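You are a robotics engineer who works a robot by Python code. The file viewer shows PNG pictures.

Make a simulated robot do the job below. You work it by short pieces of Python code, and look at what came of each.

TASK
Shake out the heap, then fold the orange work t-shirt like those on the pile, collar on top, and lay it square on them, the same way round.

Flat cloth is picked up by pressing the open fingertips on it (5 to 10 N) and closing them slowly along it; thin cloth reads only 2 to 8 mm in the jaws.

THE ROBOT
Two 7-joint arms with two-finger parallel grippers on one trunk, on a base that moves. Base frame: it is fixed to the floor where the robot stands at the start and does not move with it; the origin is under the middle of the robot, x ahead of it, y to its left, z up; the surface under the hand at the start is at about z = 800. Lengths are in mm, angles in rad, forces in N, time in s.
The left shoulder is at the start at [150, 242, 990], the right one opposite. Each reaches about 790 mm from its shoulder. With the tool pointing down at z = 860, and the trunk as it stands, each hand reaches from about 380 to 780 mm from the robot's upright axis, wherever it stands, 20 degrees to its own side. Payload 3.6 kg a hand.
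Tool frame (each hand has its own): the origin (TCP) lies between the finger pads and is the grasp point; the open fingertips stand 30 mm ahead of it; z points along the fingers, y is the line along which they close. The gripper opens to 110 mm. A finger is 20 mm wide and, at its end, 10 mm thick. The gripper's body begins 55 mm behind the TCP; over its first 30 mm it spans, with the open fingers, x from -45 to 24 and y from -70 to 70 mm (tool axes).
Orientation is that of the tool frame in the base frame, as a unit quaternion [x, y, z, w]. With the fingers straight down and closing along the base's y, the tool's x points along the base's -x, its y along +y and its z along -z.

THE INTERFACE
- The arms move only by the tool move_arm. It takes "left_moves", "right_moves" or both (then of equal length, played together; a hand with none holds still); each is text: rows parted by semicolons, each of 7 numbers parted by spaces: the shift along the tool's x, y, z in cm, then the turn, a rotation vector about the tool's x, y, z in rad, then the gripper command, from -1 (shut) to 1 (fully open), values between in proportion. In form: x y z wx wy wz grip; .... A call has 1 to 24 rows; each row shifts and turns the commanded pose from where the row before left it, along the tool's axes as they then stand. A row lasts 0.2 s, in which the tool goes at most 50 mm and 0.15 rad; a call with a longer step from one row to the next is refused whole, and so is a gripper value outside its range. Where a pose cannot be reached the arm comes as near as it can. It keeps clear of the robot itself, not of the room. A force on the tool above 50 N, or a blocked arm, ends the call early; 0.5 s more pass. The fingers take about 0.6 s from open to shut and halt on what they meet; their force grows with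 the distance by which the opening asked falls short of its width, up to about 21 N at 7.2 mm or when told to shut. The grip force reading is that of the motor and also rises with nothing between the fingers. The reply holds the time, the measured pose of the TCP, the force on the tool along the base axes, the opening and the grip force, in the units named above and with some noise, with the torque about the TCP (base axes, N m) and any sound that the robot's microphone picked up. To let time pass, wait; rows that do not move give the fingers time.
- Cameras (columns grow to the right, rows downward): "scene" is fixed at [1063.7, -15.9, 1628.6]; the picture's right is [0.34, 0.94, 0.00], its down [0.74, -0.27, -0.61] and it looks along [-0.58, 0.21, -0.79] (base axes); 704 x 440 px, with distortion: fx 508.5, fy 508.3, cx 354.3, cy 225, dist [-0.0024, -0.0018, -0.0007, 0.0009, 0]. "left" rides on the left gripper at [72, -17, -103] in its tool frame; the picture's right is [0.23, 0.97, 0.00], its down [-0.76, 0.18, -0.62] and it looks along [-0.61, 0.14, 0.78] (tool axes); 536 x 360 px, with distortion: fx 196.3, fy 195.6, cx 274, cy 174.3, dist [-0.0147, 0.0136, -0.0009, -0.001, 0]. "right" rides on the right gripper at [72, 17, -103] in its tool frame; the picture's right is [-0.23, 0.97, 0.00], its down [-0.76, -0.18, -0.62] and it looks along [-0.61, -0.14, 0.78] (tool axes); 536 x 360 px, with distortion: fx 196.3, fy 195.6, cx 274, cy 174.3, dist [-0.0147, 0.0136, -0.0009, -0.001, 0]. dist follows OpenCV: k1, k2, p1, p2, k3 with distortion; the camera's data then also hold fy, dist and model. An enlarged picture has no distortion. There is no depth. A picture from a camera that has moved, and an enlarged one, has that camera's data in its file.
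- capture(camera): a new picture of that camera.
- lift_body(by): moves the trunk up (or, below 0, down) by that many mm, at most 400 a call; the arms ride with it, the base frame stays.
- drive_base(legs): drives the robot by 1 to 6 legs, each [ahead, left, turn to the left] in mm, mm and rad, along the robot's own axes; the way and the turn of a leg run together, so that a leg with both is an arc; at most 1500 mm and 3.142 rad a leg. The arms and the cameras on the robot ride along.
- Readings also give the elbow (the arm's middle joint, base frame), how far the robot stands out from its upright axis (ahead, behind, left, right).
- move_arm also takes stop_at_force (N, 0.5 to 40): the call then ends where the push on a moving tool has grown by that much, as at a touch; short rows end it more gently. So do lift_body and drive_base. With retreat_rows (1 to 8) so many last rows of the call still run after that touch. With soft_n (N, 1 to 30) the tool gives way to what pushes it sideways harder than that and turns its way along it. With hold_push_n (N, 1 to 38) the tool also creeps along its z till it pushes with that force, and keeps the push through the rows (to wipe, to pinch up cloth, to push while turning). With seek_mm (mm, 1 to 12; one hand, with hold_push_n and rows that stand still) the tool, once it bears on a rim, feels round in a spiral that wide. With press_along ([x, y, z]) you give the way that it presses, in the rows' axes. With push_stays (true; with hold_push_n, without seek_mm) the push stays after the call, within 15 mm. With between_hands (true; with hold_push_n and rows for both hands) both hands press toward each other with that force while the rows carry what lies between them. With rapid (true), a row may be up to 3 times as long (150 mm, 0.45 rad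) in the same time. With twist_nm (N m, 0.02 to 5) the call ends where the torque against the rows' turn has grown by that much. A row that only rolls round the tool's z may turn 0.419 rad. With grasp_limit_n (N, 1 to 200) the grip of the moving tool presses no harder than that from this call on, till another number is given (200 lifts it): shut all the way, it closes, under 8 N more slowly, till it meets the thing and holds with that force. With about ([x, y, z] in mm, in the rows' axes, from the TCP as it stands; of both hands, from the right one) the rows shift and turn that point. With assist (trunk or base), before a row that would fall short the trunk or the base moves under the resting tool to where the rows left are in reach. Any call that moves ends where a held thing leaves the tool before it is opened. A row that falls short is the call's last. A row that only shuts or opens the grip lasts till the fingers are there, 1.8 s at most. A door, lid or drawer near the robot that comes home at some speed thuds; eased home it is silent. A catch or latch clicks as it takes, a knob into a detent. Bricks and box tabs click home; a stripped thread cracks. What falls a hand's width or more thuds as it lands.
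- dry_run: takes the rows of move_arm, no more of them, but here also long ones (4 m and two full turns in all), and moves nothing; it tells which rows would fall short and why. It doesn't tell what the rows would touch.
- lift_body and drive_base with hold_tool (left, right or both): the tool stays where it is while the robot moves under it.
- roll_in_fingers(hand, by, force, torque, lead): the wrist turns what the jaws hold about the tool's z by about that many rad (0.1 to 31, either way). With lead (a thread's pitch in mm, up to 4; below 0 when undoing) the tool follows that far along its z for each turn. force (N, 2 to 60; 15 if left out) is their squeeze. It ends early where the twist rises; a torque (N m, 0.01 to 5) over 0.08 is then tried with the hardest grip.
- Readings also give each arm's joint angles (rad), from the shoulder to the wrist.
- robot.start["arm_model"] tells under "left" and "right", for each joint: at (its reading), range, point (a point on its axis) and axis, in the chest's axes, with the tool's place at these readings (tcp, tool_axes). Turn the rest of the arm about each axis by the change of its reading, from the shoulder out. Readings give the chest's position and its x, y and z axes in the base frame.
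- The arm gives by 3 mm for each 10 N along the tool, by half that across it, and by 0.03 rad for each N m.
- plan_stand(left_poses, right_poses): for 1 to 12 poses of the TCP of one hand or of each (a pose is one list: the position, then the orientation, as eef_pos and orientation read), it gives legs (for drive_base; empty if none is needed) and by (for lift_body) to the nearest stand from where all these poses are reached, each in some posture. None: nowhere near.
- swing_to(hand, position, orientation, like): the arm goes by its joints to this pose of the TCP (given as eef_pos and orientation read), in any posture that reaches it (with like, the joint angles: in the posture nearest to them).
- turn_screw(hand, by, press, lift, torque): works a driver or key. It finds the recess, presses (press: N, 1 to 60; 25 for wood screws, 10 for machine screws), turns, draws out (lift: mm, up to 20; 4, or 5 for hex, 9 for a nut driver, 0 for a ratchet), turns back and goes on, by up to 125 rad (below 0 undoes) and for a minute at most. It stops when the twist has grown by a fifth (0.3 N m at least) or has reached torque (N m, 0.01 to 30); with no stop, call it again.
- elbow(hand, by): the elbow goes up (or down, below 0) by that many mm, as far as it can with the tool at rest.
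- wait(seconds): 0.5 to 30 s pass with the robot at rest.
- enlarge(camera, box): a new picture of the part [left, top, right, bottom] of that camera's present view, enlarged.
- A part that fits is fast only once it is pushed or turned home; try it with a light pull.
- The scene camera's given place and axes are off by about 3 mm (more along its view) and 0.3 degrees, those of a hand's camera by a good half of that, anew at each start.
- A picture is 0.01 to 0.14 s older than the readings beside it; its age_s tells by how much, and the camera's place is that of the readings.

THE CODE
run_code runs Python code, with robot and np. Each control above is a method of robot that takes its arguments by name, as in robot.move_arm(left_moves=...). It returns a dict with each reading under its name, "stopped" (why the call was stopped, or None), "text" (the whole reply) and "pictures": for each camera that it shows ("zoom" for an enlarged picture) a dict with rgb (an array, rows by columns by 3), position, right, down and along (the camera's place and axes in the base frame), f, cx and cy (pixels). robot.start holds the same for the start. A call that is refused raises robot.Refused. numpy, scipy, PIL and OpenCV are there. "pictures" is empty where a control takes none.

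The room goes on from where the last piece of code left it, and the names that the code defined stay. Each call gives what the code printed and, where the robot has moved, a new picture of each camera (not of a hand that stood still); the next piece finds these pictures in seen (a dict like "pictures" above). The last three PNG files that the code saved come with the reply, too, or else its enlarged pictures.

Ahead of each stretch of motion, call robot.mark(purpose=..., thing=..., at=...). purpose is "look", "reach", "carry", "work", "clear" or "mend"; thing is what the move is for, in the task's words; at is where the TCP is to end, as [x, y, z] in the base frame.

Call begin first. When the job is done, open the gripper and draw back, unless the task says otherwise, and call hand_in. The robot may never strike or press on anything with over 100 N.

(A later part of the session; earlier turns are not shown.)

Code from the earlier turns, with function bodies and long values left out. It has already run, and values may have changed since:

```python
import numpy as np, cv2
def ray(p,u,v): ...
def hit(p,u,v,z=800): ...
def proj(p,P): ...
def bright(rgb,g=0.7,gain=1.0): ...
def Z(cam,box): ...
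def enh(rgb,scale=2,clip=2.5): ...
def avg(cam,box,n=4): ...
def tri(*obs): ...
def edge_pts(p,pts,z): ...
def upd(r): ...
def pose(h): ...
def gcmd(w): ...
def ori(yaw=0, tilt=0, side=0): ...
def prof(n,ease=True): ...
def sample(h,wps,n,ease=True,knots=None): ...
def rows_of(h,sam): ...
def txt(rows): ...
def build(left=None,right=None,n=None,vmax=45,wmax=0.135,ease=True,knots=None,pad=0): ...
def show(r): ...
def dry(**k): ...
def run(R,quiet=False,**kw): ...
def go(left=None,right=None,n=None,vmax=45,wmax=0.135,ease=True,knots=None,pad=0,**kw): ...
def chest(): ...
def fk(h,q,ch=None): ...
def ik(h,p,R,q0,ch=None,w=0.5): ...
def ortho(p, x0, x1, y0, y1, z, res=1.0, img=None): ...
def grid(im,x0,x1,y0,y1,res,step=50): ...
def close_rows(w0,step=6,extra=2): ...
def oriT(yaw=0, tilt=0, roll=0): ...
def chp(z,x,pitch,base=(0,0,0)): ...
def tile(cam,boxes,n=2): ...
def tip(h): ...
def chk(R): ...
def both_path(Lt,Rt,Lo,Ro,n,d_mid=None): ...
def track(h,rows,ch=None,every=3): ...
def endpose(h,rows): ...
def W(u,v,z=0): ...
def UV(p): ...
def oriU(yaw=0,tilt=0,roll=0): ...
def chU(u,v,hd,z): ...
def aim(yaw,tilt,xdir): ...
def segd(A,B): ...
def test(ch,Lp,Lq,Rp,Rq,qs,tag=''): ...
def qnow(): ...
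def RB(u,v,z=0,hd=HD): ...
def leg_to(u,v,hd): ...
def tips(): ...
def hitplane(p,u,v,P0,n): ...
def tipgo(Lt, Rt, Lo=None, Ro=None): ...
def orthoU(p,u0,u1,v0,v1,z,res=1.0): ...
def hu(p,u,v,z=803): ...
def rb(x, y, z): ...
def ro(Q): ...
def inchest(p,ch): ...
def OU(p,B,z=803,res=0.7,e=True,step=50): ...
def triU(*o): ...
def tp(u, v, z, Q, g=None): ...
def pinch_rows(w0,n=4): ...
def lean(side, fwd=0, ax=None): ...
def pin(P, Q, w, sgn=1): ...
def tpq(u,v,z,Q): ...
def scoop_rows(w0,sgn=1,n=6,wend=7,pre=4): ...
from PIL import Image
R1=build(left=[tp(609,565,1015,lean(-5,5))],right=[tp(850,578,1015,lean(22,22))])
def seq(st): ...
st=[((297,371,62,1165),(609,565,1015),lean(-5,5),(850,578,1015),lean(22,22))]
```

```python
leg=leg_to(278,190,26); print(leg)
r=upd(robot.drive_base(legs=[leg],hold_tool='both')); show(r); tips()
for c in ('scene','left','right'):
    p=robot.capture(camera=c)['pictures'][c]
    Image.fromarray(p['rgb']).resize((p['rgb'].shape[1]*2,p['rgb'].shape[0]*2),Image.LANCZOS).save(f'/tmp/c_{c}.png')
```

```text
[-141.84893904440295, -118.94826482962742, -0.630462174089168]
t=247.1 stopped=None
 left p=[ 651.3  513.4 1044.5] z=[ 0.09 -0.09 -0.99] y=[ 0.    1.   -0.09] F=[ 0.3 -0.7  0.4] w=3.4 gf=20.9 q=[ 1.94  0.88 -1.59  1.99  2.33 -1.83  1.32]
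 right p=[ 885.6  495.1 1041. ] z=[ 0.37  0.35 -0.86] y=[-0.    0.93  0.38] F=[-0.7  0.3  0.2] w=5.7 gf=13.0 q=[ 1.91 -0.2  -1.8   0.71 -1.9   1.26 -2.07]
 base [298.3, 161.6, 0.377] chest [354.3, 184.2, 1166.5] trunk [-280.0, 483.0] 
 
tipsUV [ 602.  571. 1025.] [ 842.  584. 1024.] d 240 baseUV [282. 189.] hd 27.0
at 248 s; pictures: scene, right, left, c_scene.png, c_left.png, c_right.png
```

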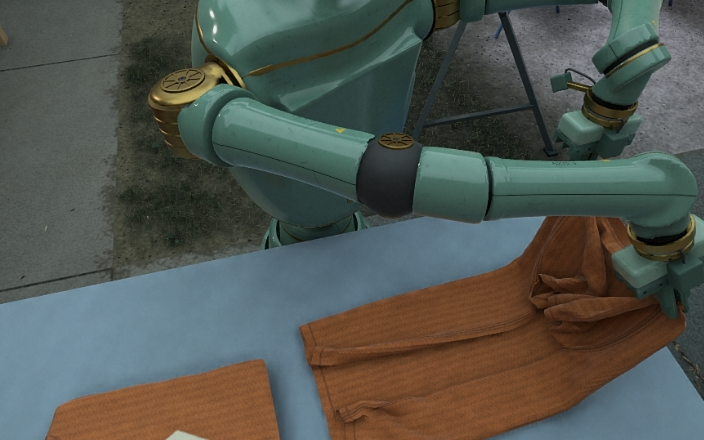

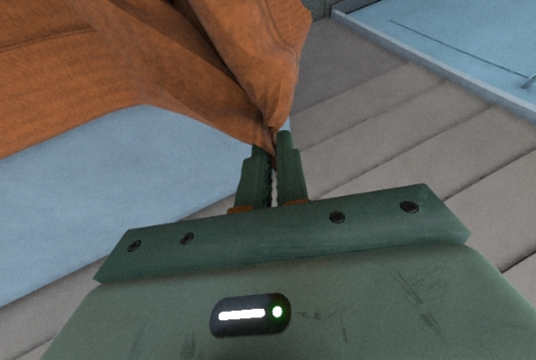

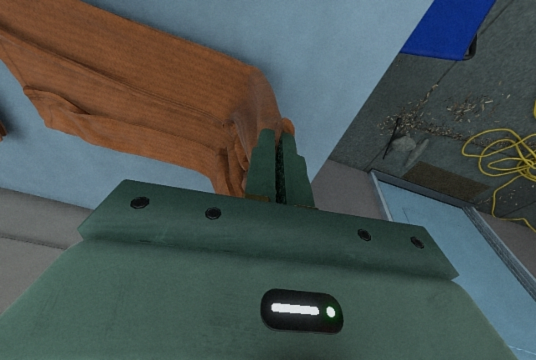

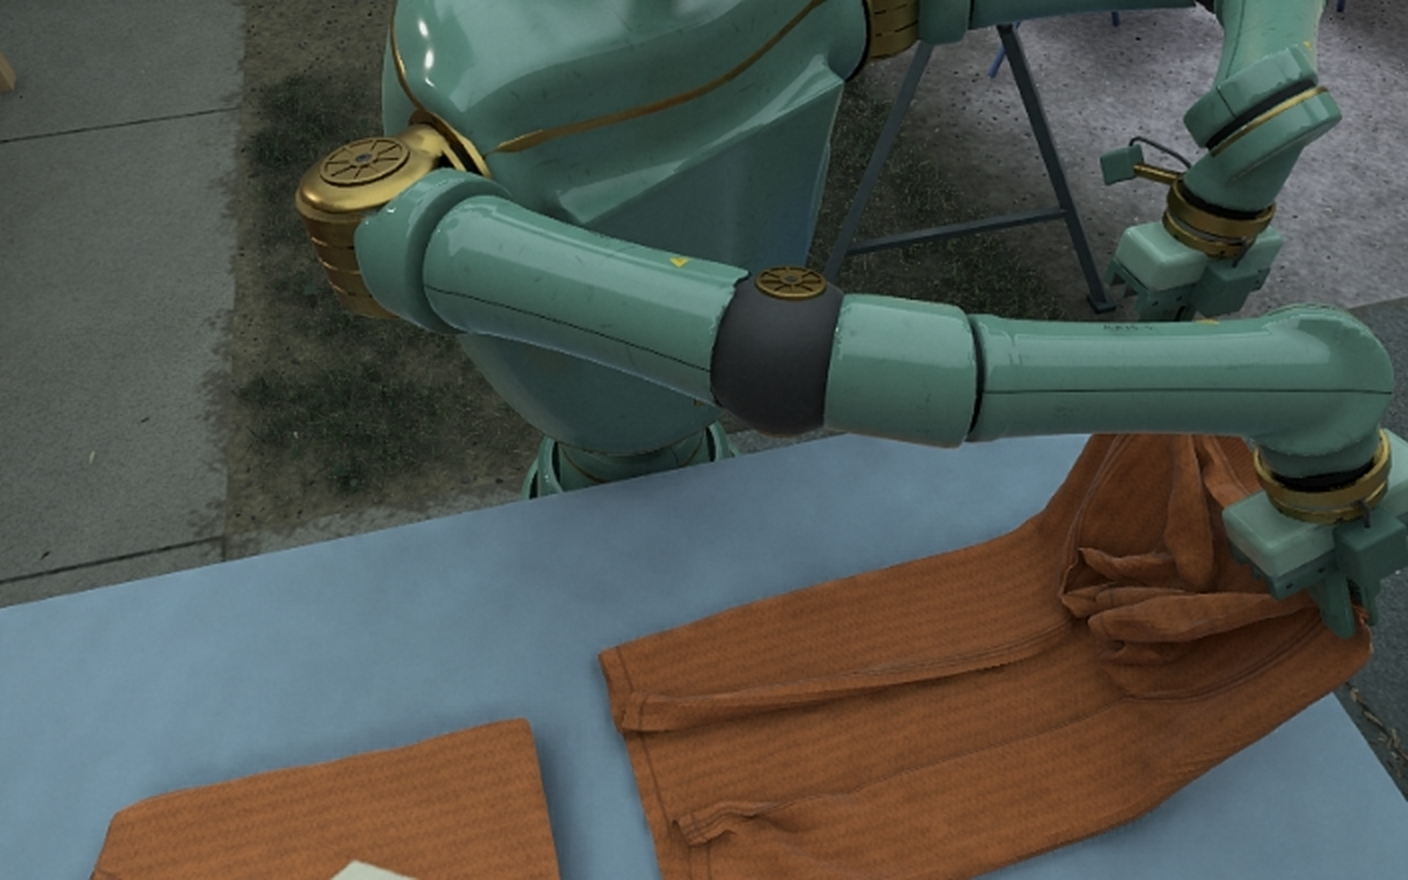

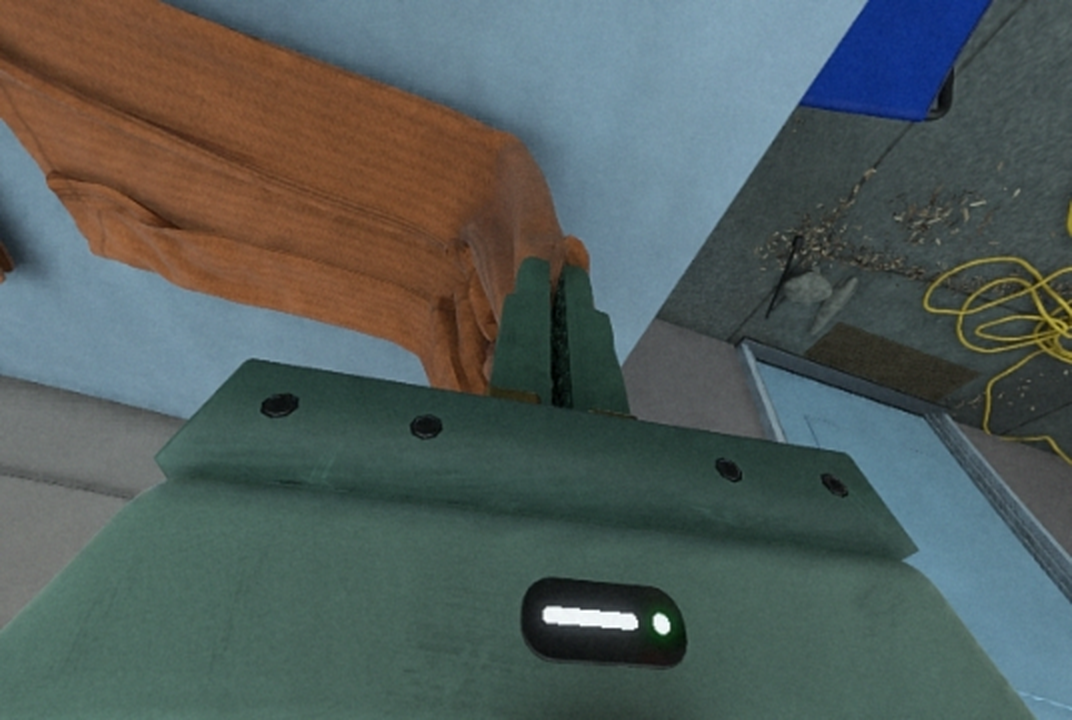

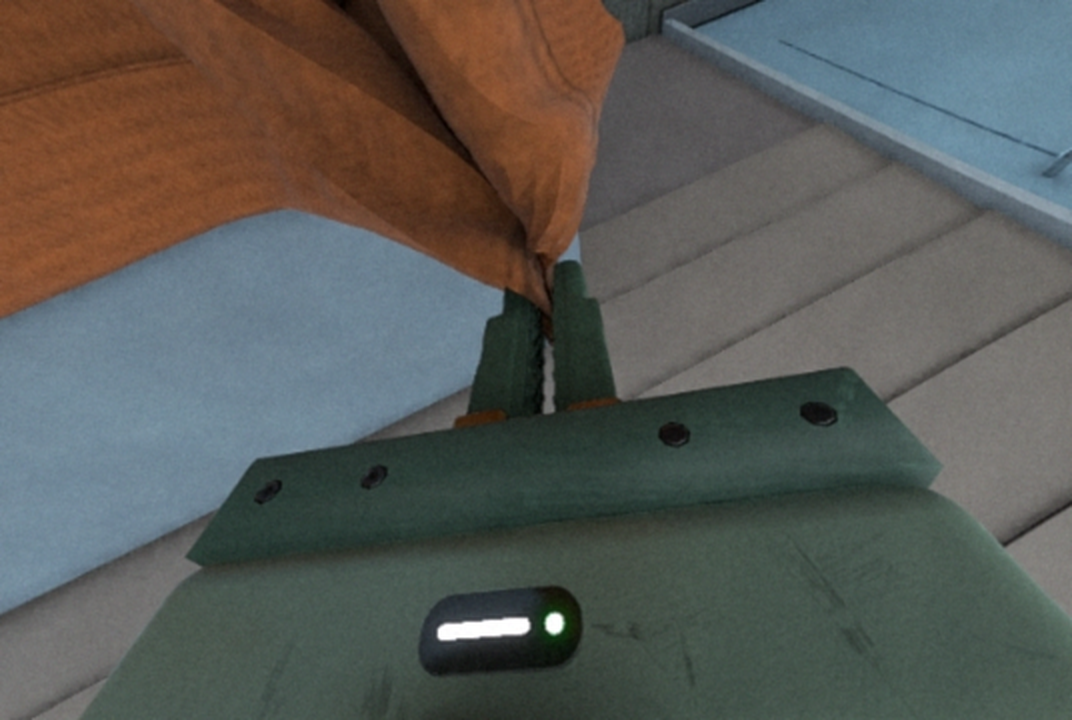

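```python
p=avg('scene',[500,170,704,370],4)
Image.fromarray(enh(p['rgb'],1)).save('/tmp/a.png'); print(p['rgb'].shape)
p=avg('right',[0,0,330,200],4)
Image.fromarray(enh(p['rgb'],1)).save('/tmp/b.png')
p=avg('left',[120,40,330,210],4)
Image.fromarray(enh(p['rgb'],1)).save('/tmp/c.png')
```

```text
(442, 704, 3)
at 248 s; pictures: a.png, b.png, c.png
```

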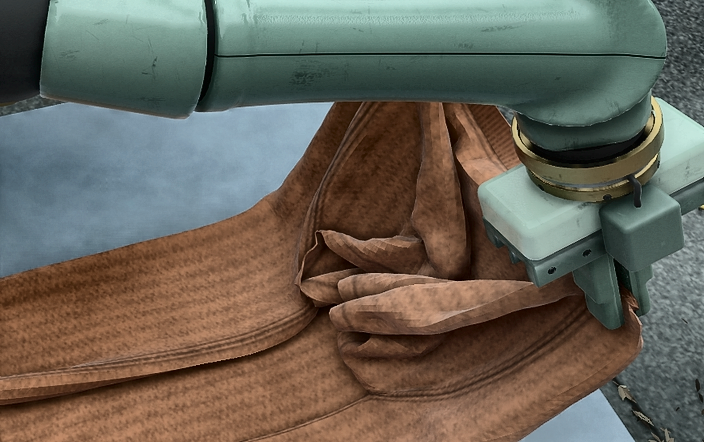

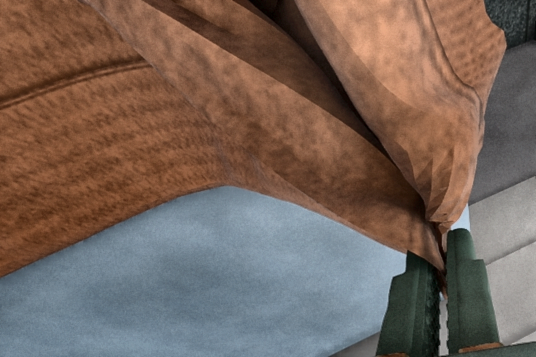

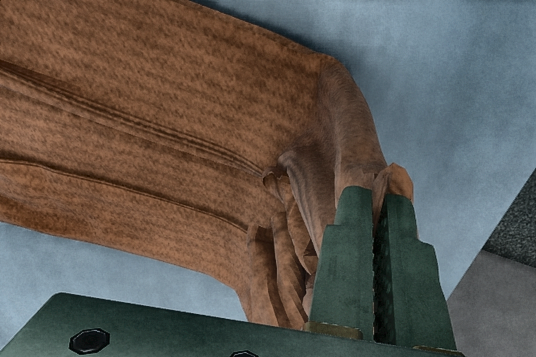

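```python
robot.mark(purpose='work',thing='fold the orange t-shirt in half, collar onto hem',at=[float(x) for x in tp(613,372,1015,lean(-5,5))[0]])
leg=leg_to(293,-10,27.0); print(leg)
r=upd(robot.drive_base(legs=[leg])); show(r); tips()
for c in ('scene','left','right'):
    p=robot.capture(camera=c)['pictures'][c]
    Image.fromarray(p['rgb']).resize((p['rgb'].shape[1]*2,p['rgb'].shape[0]*2),Image.LANCZOS).save(f'/tmp/c_{c}.png')
```

```text
[-80.31786658964069, -182.36889437777361, -8.881569224850061e-06]
t=249.6 stopped=None
 left p=[ 641.3  312.8 1043.9] z=[ 0.09 -0.09 -0.99] y=[-0.    1.   -0.09] F=[-0.2 -0.1  0.1] w=3.5 gf=21.0 q=[ 1.94  0.88 -1.59  1.99  2.33 -1.83  1.32]
 right p=[ 875.5  296.1 1040.5] z=[ 0.37  0.35 -0.86] y=[-0.01  0.93  0.37] F=[-0.6  0.6  0.2] w=5.9 gf=13.0 q=[ 1.91 -0.2  -1.8   0.71 -1.9   1.26 -2.07]
 base [287.0, -41.1, 0.387] chest [346.6, -18.1, 1166.4] trunk [-280.0, 483.0] 
 
tipsUV [ 611.  370. 1024.] [ 850.  385. 1023.] d 240 baseUV [290. -14.] hd 27.6
at 251 s; pictures: scene, right, left, c_scene.png, c_left.png, c_right.png
```

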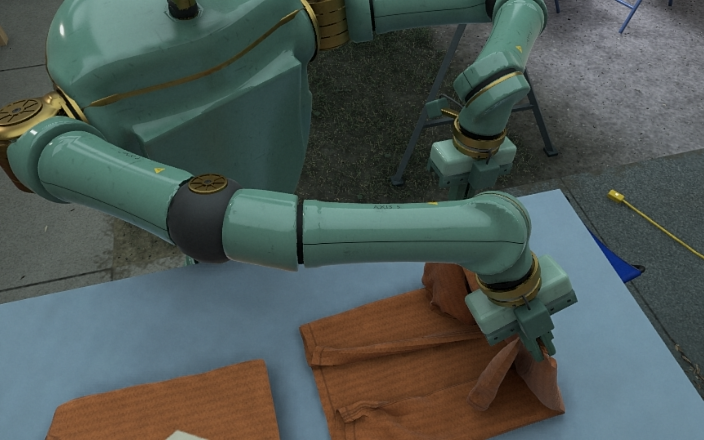

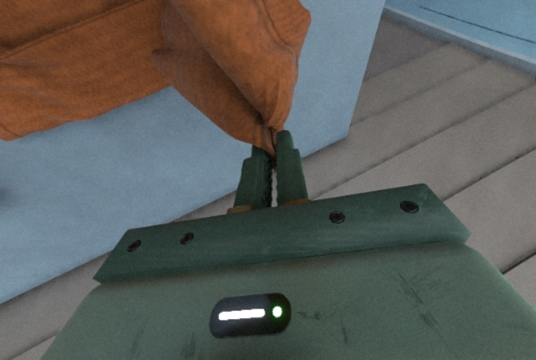

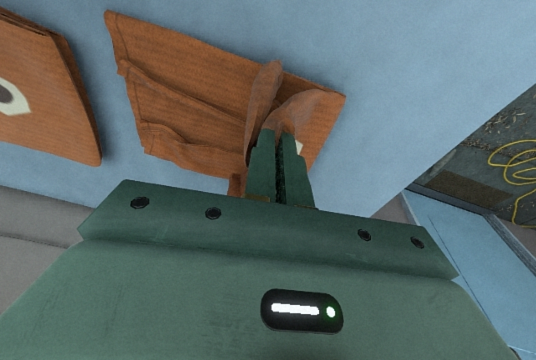

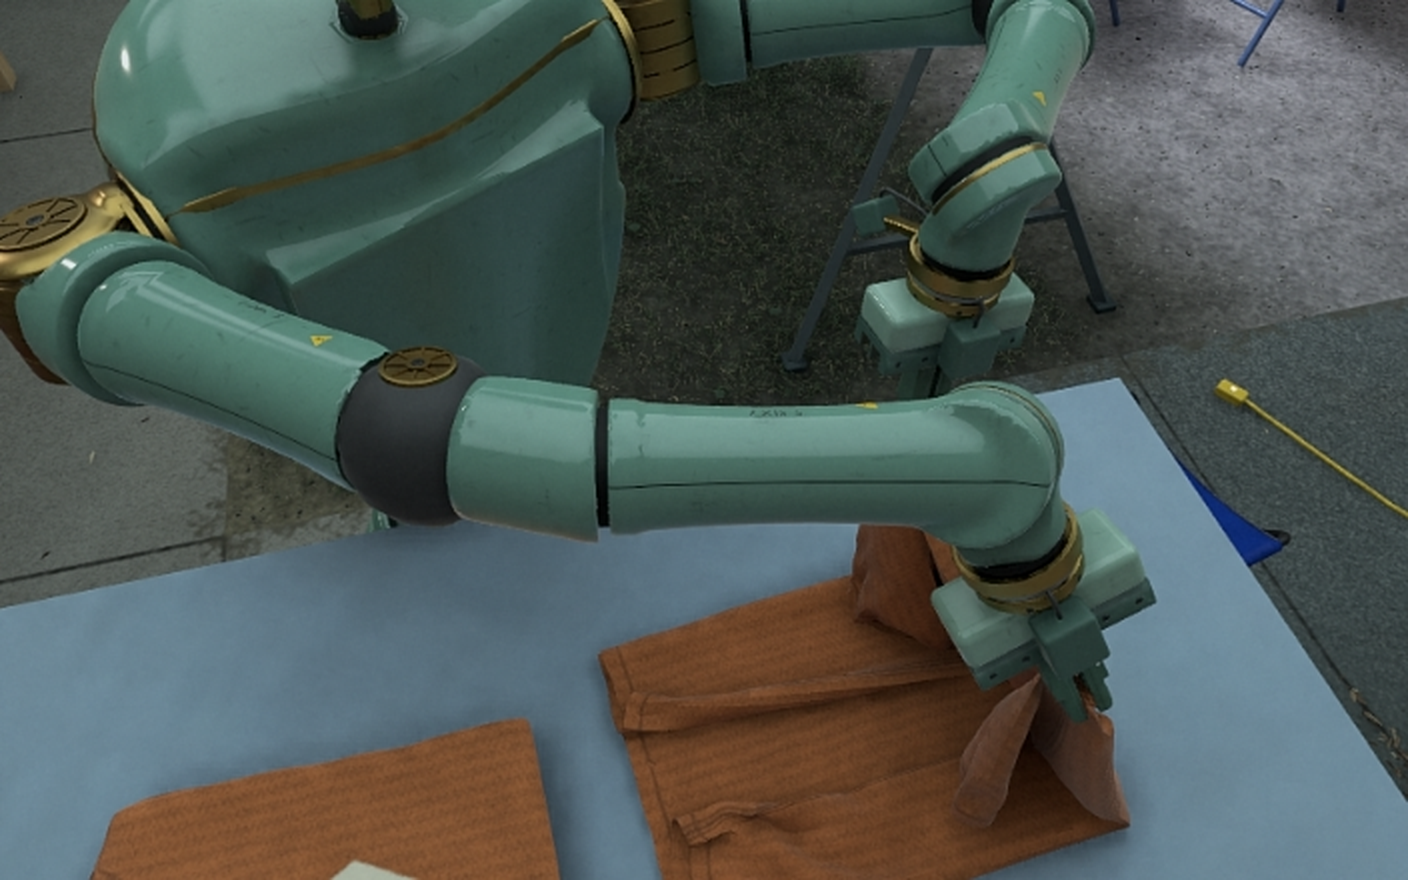

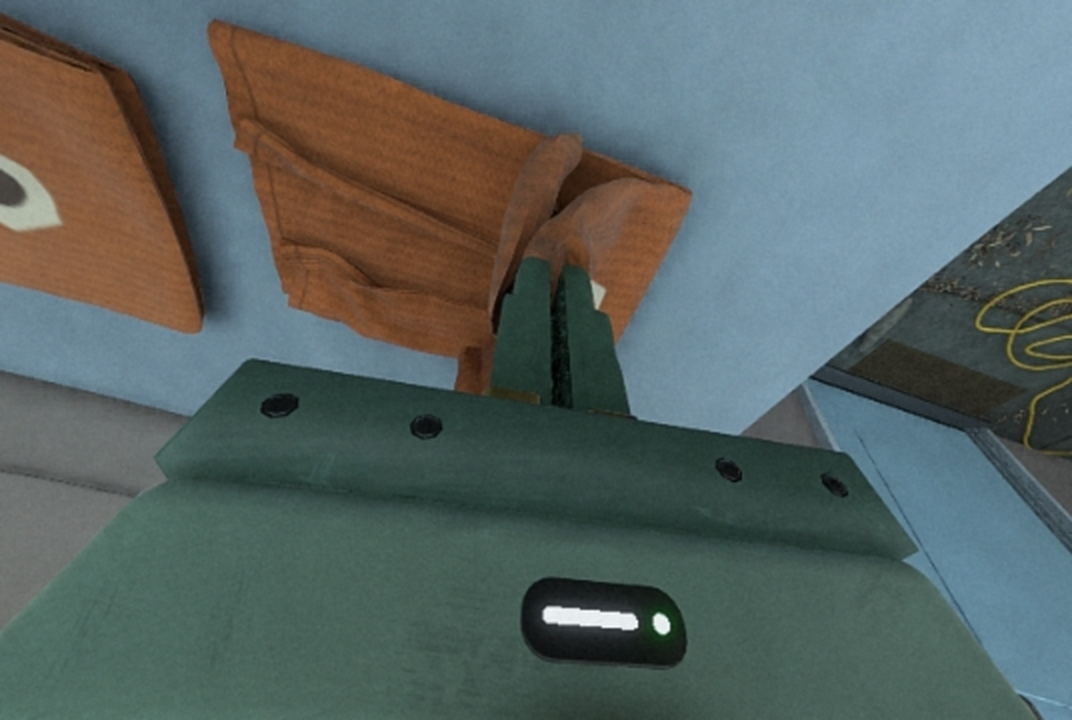

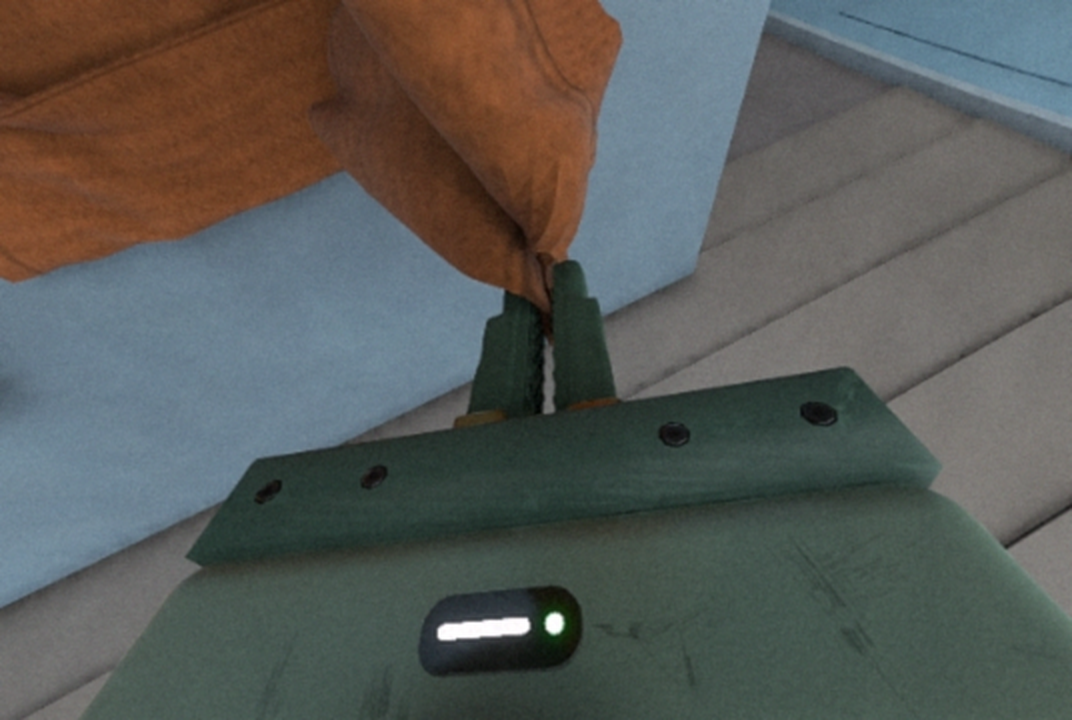

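```python
ps=avg('scene',[400,220,600,440],4); Image.fromarray(enh(ps['rgb'],1.5)).save('/tmp/a.png'); print(ps['rgb'].shape)
pl=avg('left',[180,30,370,210],4); Image.fromarray(enh(pl['rgb'],2)).save('/tmp/b.png'); print(pl['rgb'].shape)
pr=avg('right',[80,0,330,170],4); Image.fromarray(enh(pr['rgb'],2)).save('/tmp/c.png')
```

```text
(442, 704, 3)
(357, 536, 3)
at 253 s; pictures: a.png, b.png, c.png
```

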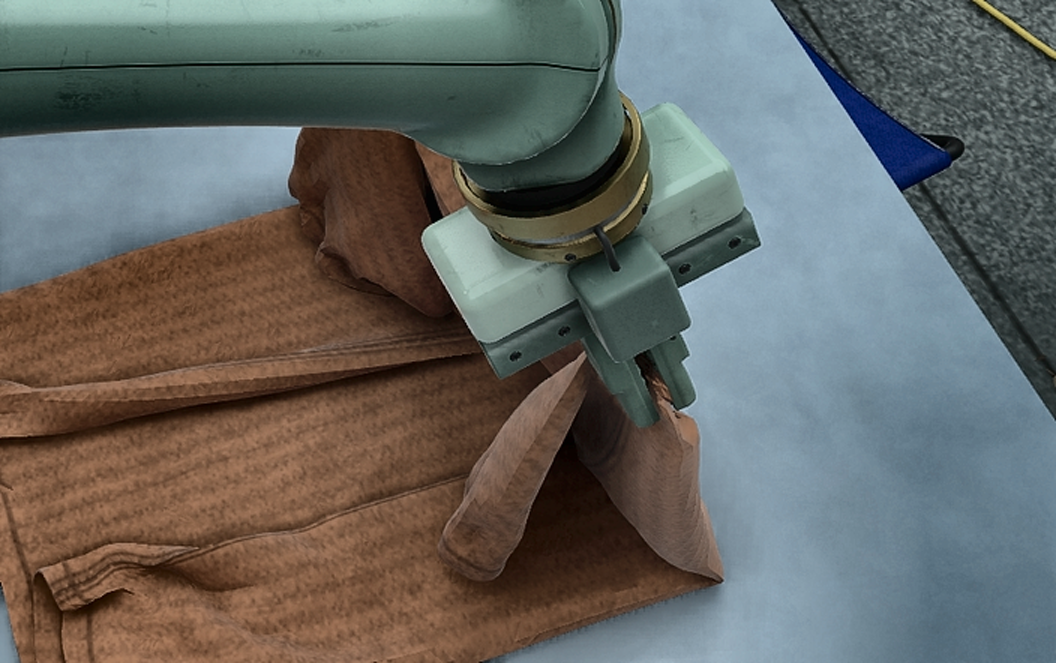

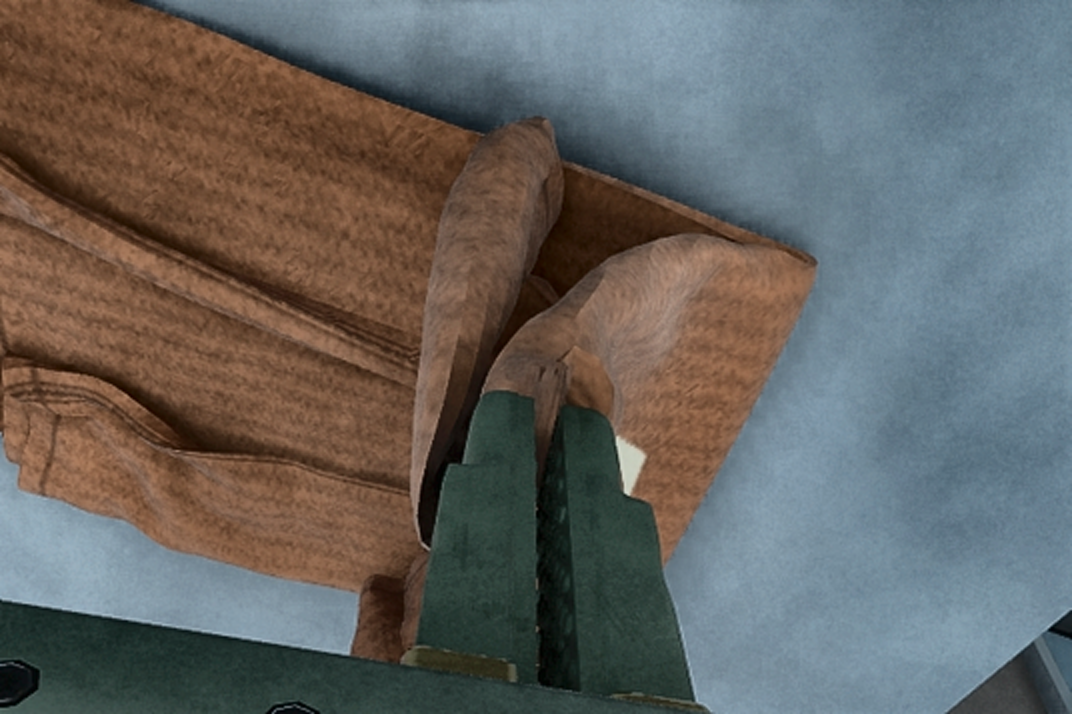

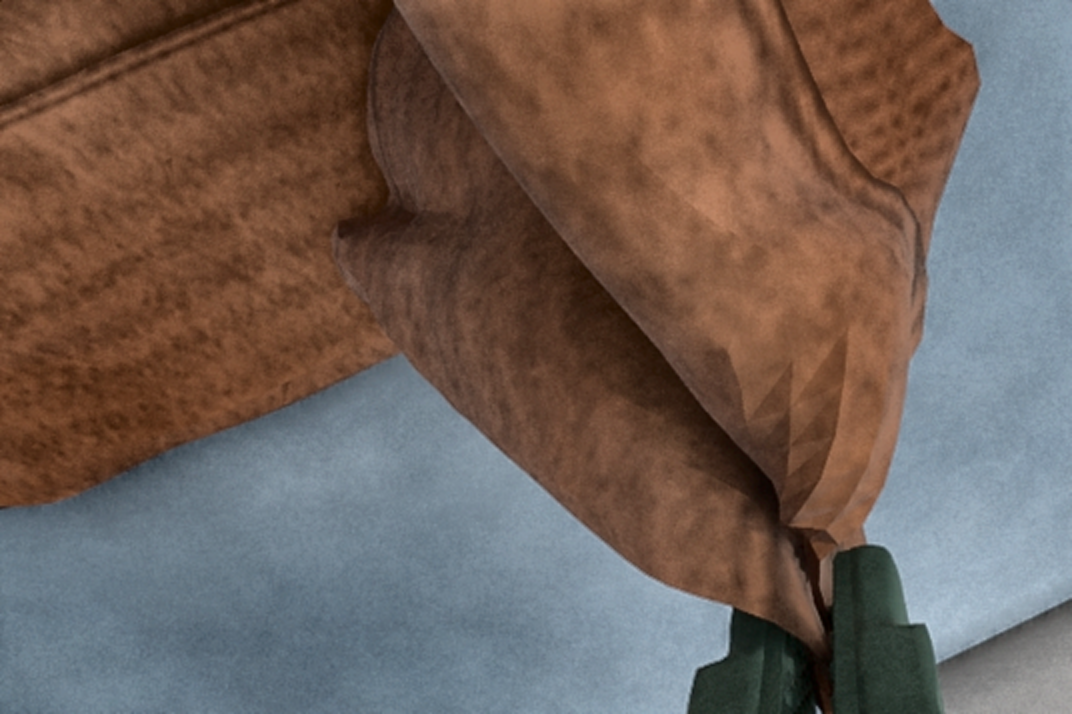

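```python
print('near sleeve tip',triU((ps,290/1.5,185/1.5),(pl,540/2,120/2)))
print('near sleeve tip b',triU((ps,303/1.5,128/1.5),(pl,500/2,130/2)))
print('near sleeve low',triU((ps,318/1.5,265/1.5),(pl,560/2,190/2)))
for z in (820,840,860,880,900,920): print(z,hu(pl,540/2,120/2,z),hu(ps,290/1.5,185/1.5,z),'| far',hu(ps,470/1.5,575/1.5,z),hu(pr,340/2,230/2,z),hu(pl,370/2,580/2,z))
print('fold corners',hu(pl,815/2,262/2,805),hu(ps,722/1.5,580/1.5,805))
p=robot.capture(camera='left')['pictures']['left']
Image.fromarray(OU(p,(560,1000,-60,560),803,0.7)).save('/tmp/a.png')
p=robot.capture(camera='scene')['pictures']['scene']
Image.fromarray(OU(p,(560,1000,-60,560),803,0.7)).save('/tmp/b.png')
```

```text
near sleeve tip (array([604.6, 340.2, 804.1]), [8.5, 8.5])
near sleeve tip b (array([600. , 336.5, 864.2]), [1.9, 1.9])
near sleeve low (array([639.2, 355. , 756.2]), [10.9, 10.9])
820 [604. 348. 820.] [611. 327. 820.] | far [859. 341. 820.] [847. 328. 820.] [864. 333. 820.]
840 [599. 349. 840.] [622. 321. 840.] | far [864. 334. 840.] [840. 330. 840.] [843. 334. 840.]
860 [595. 349. 860.] [633. 315. 860.] | far [869. 328. 860.] [832. 332. 860.] [823. 336. 860.]
880 [590. 350. 880.] [644. 309. 880.] | far [874. 322. 880.] [825. 334. 880.] [802. 337. 880.]
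900 [585. 350. 900.] [655. 303. 900.] | far [879. 315. 900.] [818. 335. 900.] [781. 338. 900.]
920 [581. 351. 920.] [666. 297. 920.] | far [884. 309. 920.] [810. 337. 920.] [760. 340. 920.]
fold corners [617. 473. 805.] [891. 474. 805.]
at 253 s; pictures: a.png, b.png
```

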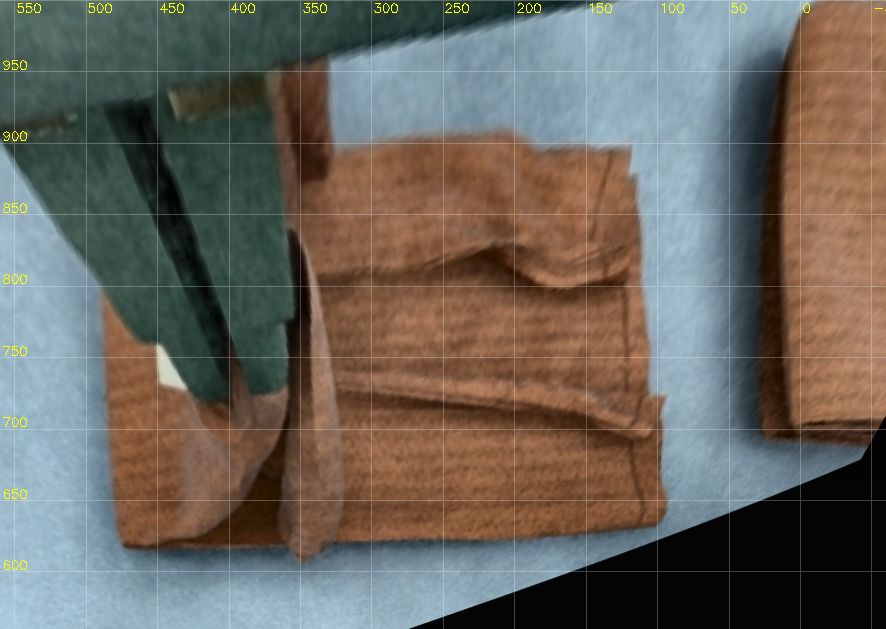

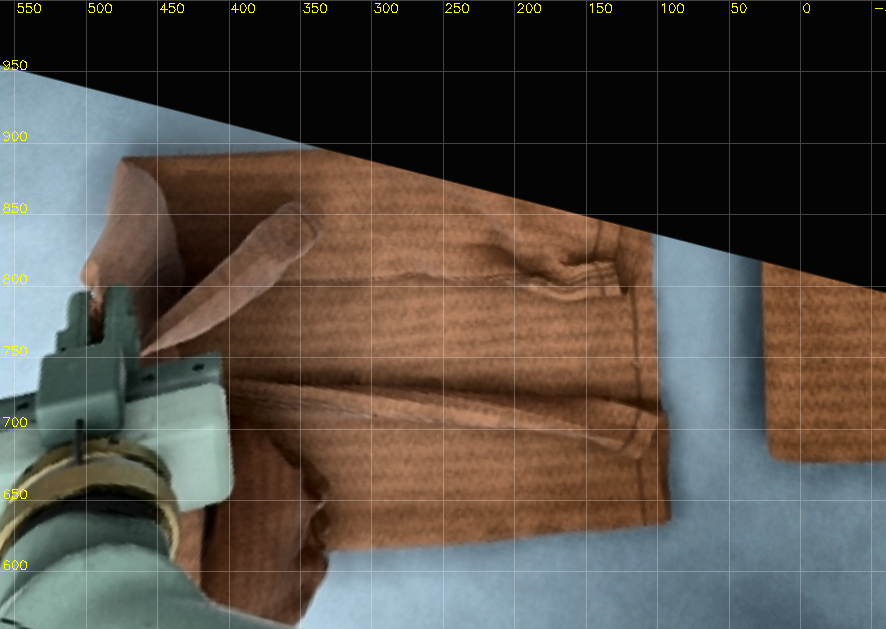

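```python
def arc(le=32,zend=822):
    Lw=[tp(646,325,1015,lean(2,5,3)),tp(650,235,975,lean(14,5,3)),tp(646,160,900,lean(24,5,3)),tp(642,114,zend,lean(le,5,3))]
    Rw=[tp(888,343,1015,lean(24,20,3)),tp(893,253,975,lean(28,15,3)),tp(892,178,900,lean(32,10,3)),tp(890,133,zend,lean(le+4,6,3))]
    return Lw,Rw
for le in (26,32,38):
    Lw,Rw=arc(le)
    R2=build(left=Lw,right=Rw,vmax=32,knots=[0.22,0.5,0.76,1.0]) if False else build(left=Lw,right=Rw,vmax=32)
    print(le,chk(R2))
qs=qnow(); ch=chU(290,-14,27.6,1166)
Lw,Rw=arc(32)
for a,b in zip(Lw,Rw): test(ch,a[0],a[1],b[0],b[1],qs)
```

```text
rows 16 {'left': (np.float64(3.0), np.float64(0.059)), 'right': (np.float64(2.9), np.float64(0.03))}
every row is in reach
26 True
rows 16 {'left': (np.float64(3.0), np.float64(0.06)), 'right': (np.float64(2.9), np.float64(0.031))}
every row is in reach
32 True
rows 16 {'left': (np.float64(3.0), np.float64(0.072)), 'right': (np.float64(3.0), np.float64(0.055))}
every row is in reach
38 True
 L [ 2.   0.6 -1.6  1.9  2.3 -1.9  1.4] e0 R [ 1.9 -0.  -1.8  0.9 -1.9  1.2 -2. ] e0 gap 197 elbz 1227.0 1213.0
 L [ 2.   0.3 -1.8  1.9  2.2 -1.9  1.8] e0 R [ 1.9  0.4 -1.8  1.4 -2.   1.1 -1.9] e0 gap 209 elbz 1245.0 1194.0
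 L [ 1.9 -0.1 -1.9  1.8  2.1 -1.9  2. ] e0 R [ 1.7  0.6 -1.8  1.6 -1.9  0.9 -1.9] e0 gap 223 elbz 1215.0 1147.0
 L [ 1.8 -0.4 -2.1  1.5  2.1 -1.9  2.1] e0 R [ 1.5  0.8 -1.7  1.5 -1.8  0.7 -2.1] e0 gap 227 elbz 1154.0 1098.0
at 253 s; pictures: scene
```

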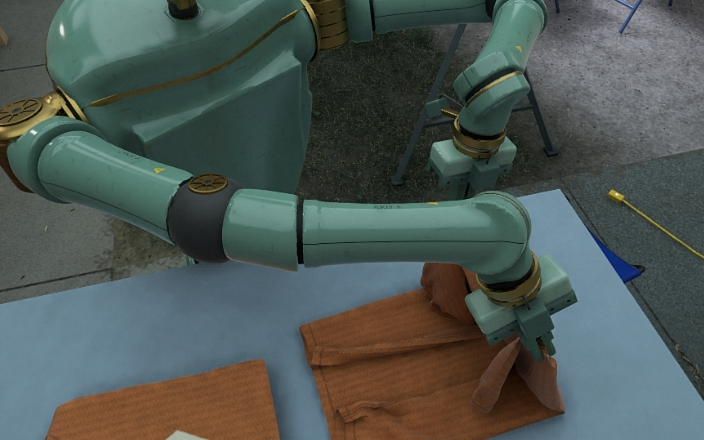

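```python
Lw,Rw=arc(32)
Lw[-1]=tp(643,122,842,lean(32,5,3)); Rw[-1]=tp(890,141,842,lean(36,6,3))
R2=build(left=Lw,right=Rw,vmax=32)
if chk(R2):
    robot.mark(purpose='work',thing='fold the orange t-shirt in half, collar onto hem',at=[float(x) for x in Lw[-1][0]])
    r=run(R2); tips()
def shots():
    P={}
    for c in ('scene','left','right'):
        p=robot.capture(camera=c)['pictures'][c]; P[c]=p
        Image.fromarray(p['rgb']).resize((p['rgb'].shape[1]*2,p['rgb'].shape[0]*2),Image.LANCZOS).save(f'/tmp/c_{c}.png')
    return P
P=shots()
```

```text
rows 15 {'left': (np.float64(3.1), np.float64(0.061)), 'right': (np.float64(3.0), np.float64(0.039))}
every row is in reach
t=256.2 stopped=None
 left p=[648.5  44.1 868.5] z=[ 0.11  0.52 -0.85] y=[0.04 0.85 0.53] F=[-0.2  0.2  0.6] w=3.4 gf=20.7 q=[ 1.75 -0.33 -2.02  1.58  2.14 -2.05  2.17]
 right p=[896.4  38.3 866. ] z=[ 0.12  0.58 -0.8 ] y=[0.04 0.81 0.59] F=[-0.9  1.1  0.4] w=5.9 gf=12.9 q=[ 1.54  0.74 -1.74  1.55 -1.78  0.74 -2.11]
 base [286.9, -41.1, 0.387] chest [346.7, -19.1, 1165.8] trunk [-280.0, 483.0] 
 left joints allow a turn about the tool's z of: [5.585, -0.873] | right joints allow a turn about the tool's z of: [5.76, -0.873]
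tipsUV [643. 116. 852.] [890. 134. 850.] d 248 baseUV [289. -14.] hd 27.6
at 258 s; pictures: scene, right, left, c_scene.png, c_left.png, c_right.png
```

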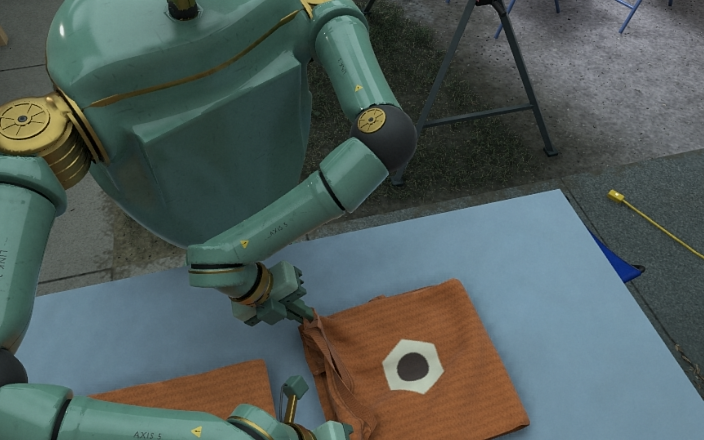

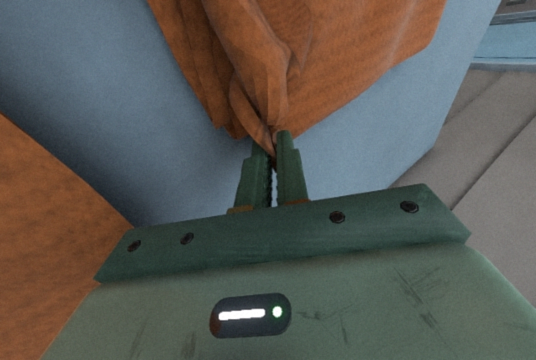

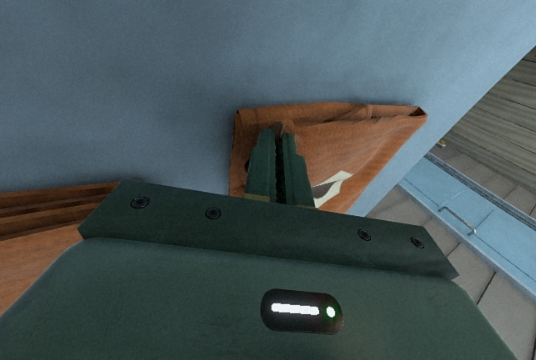

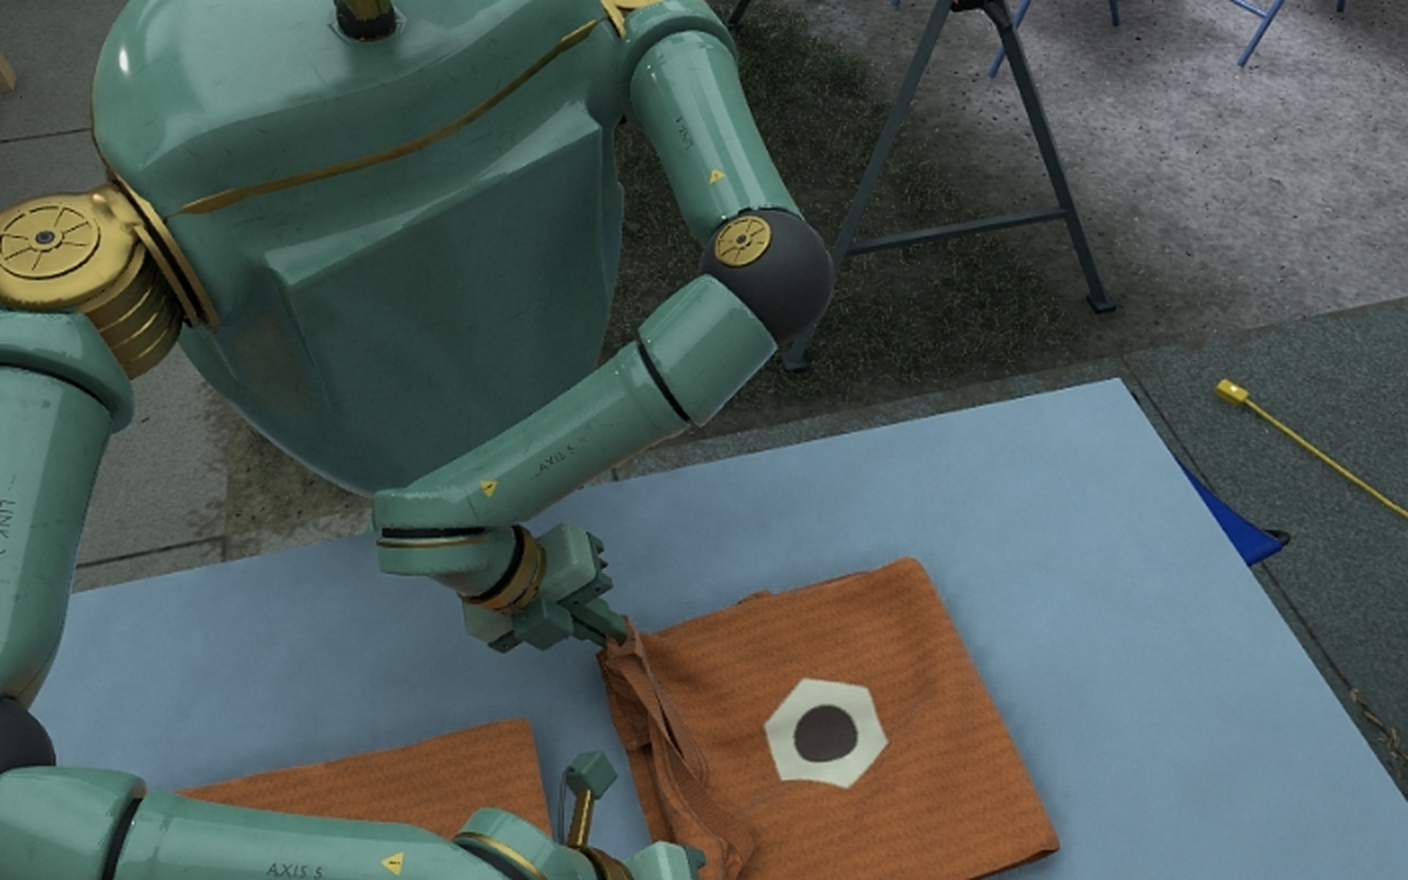

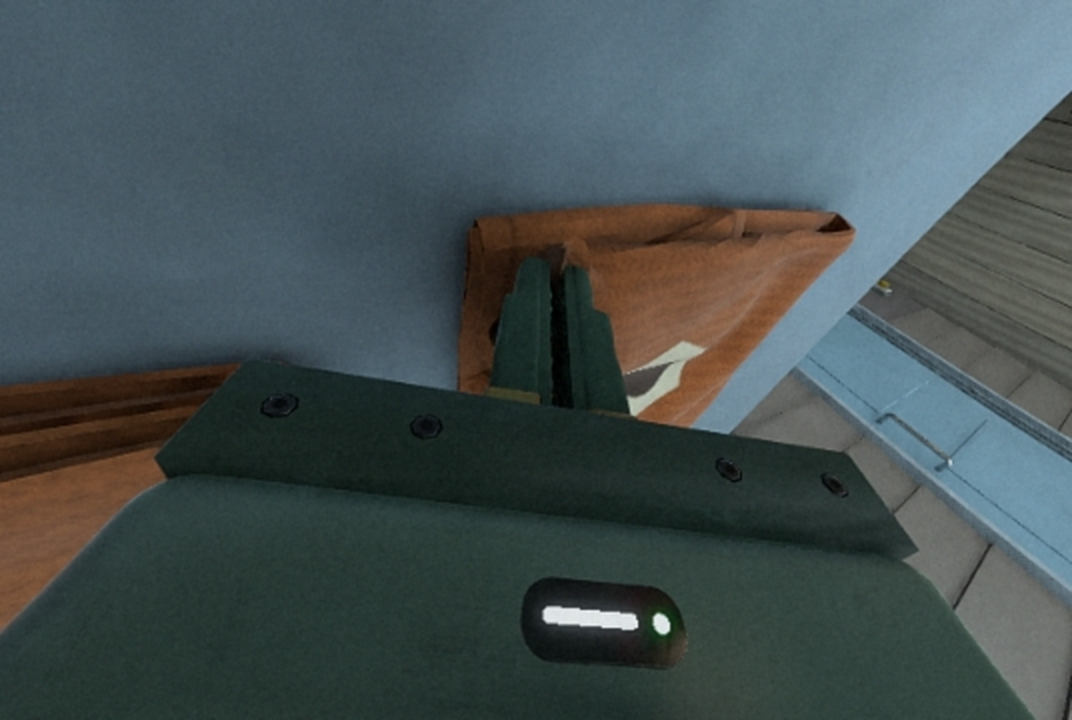

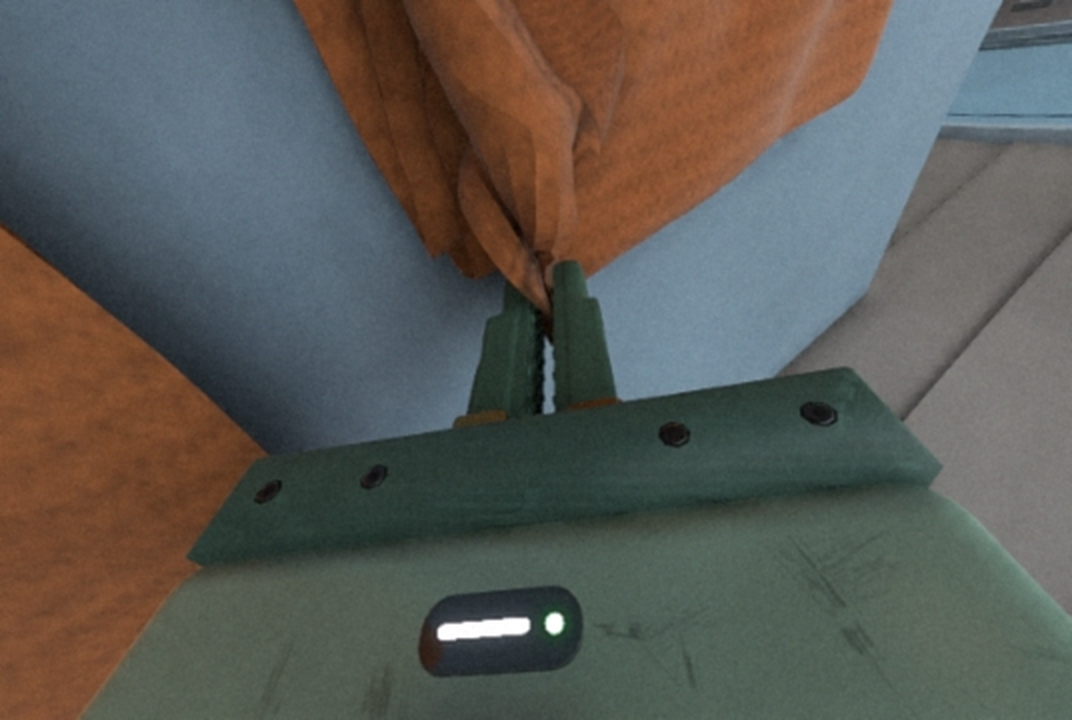

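```python
ps=avg('scene',[280,290,440,440],5); Image.fromarray(enh(ps['rgb'],2,1.5)).save('/tmp/a.png'); print(ps['rgb'].shape)
pr=avg('right',[130,0,400,180],5); Image.fromarray(enh(pr['rgb'],2,1.5)).save('/tmp/b.png')
p=avg('scene',[270,250,560,440],5)
Image.fromarray(OU(p,(560,960,20,500),810,0.5)).save('/tmp/c.png')
```

```text
(442, 704, 3)
at 265 s; pictures: a.png, b.png, c.png
```

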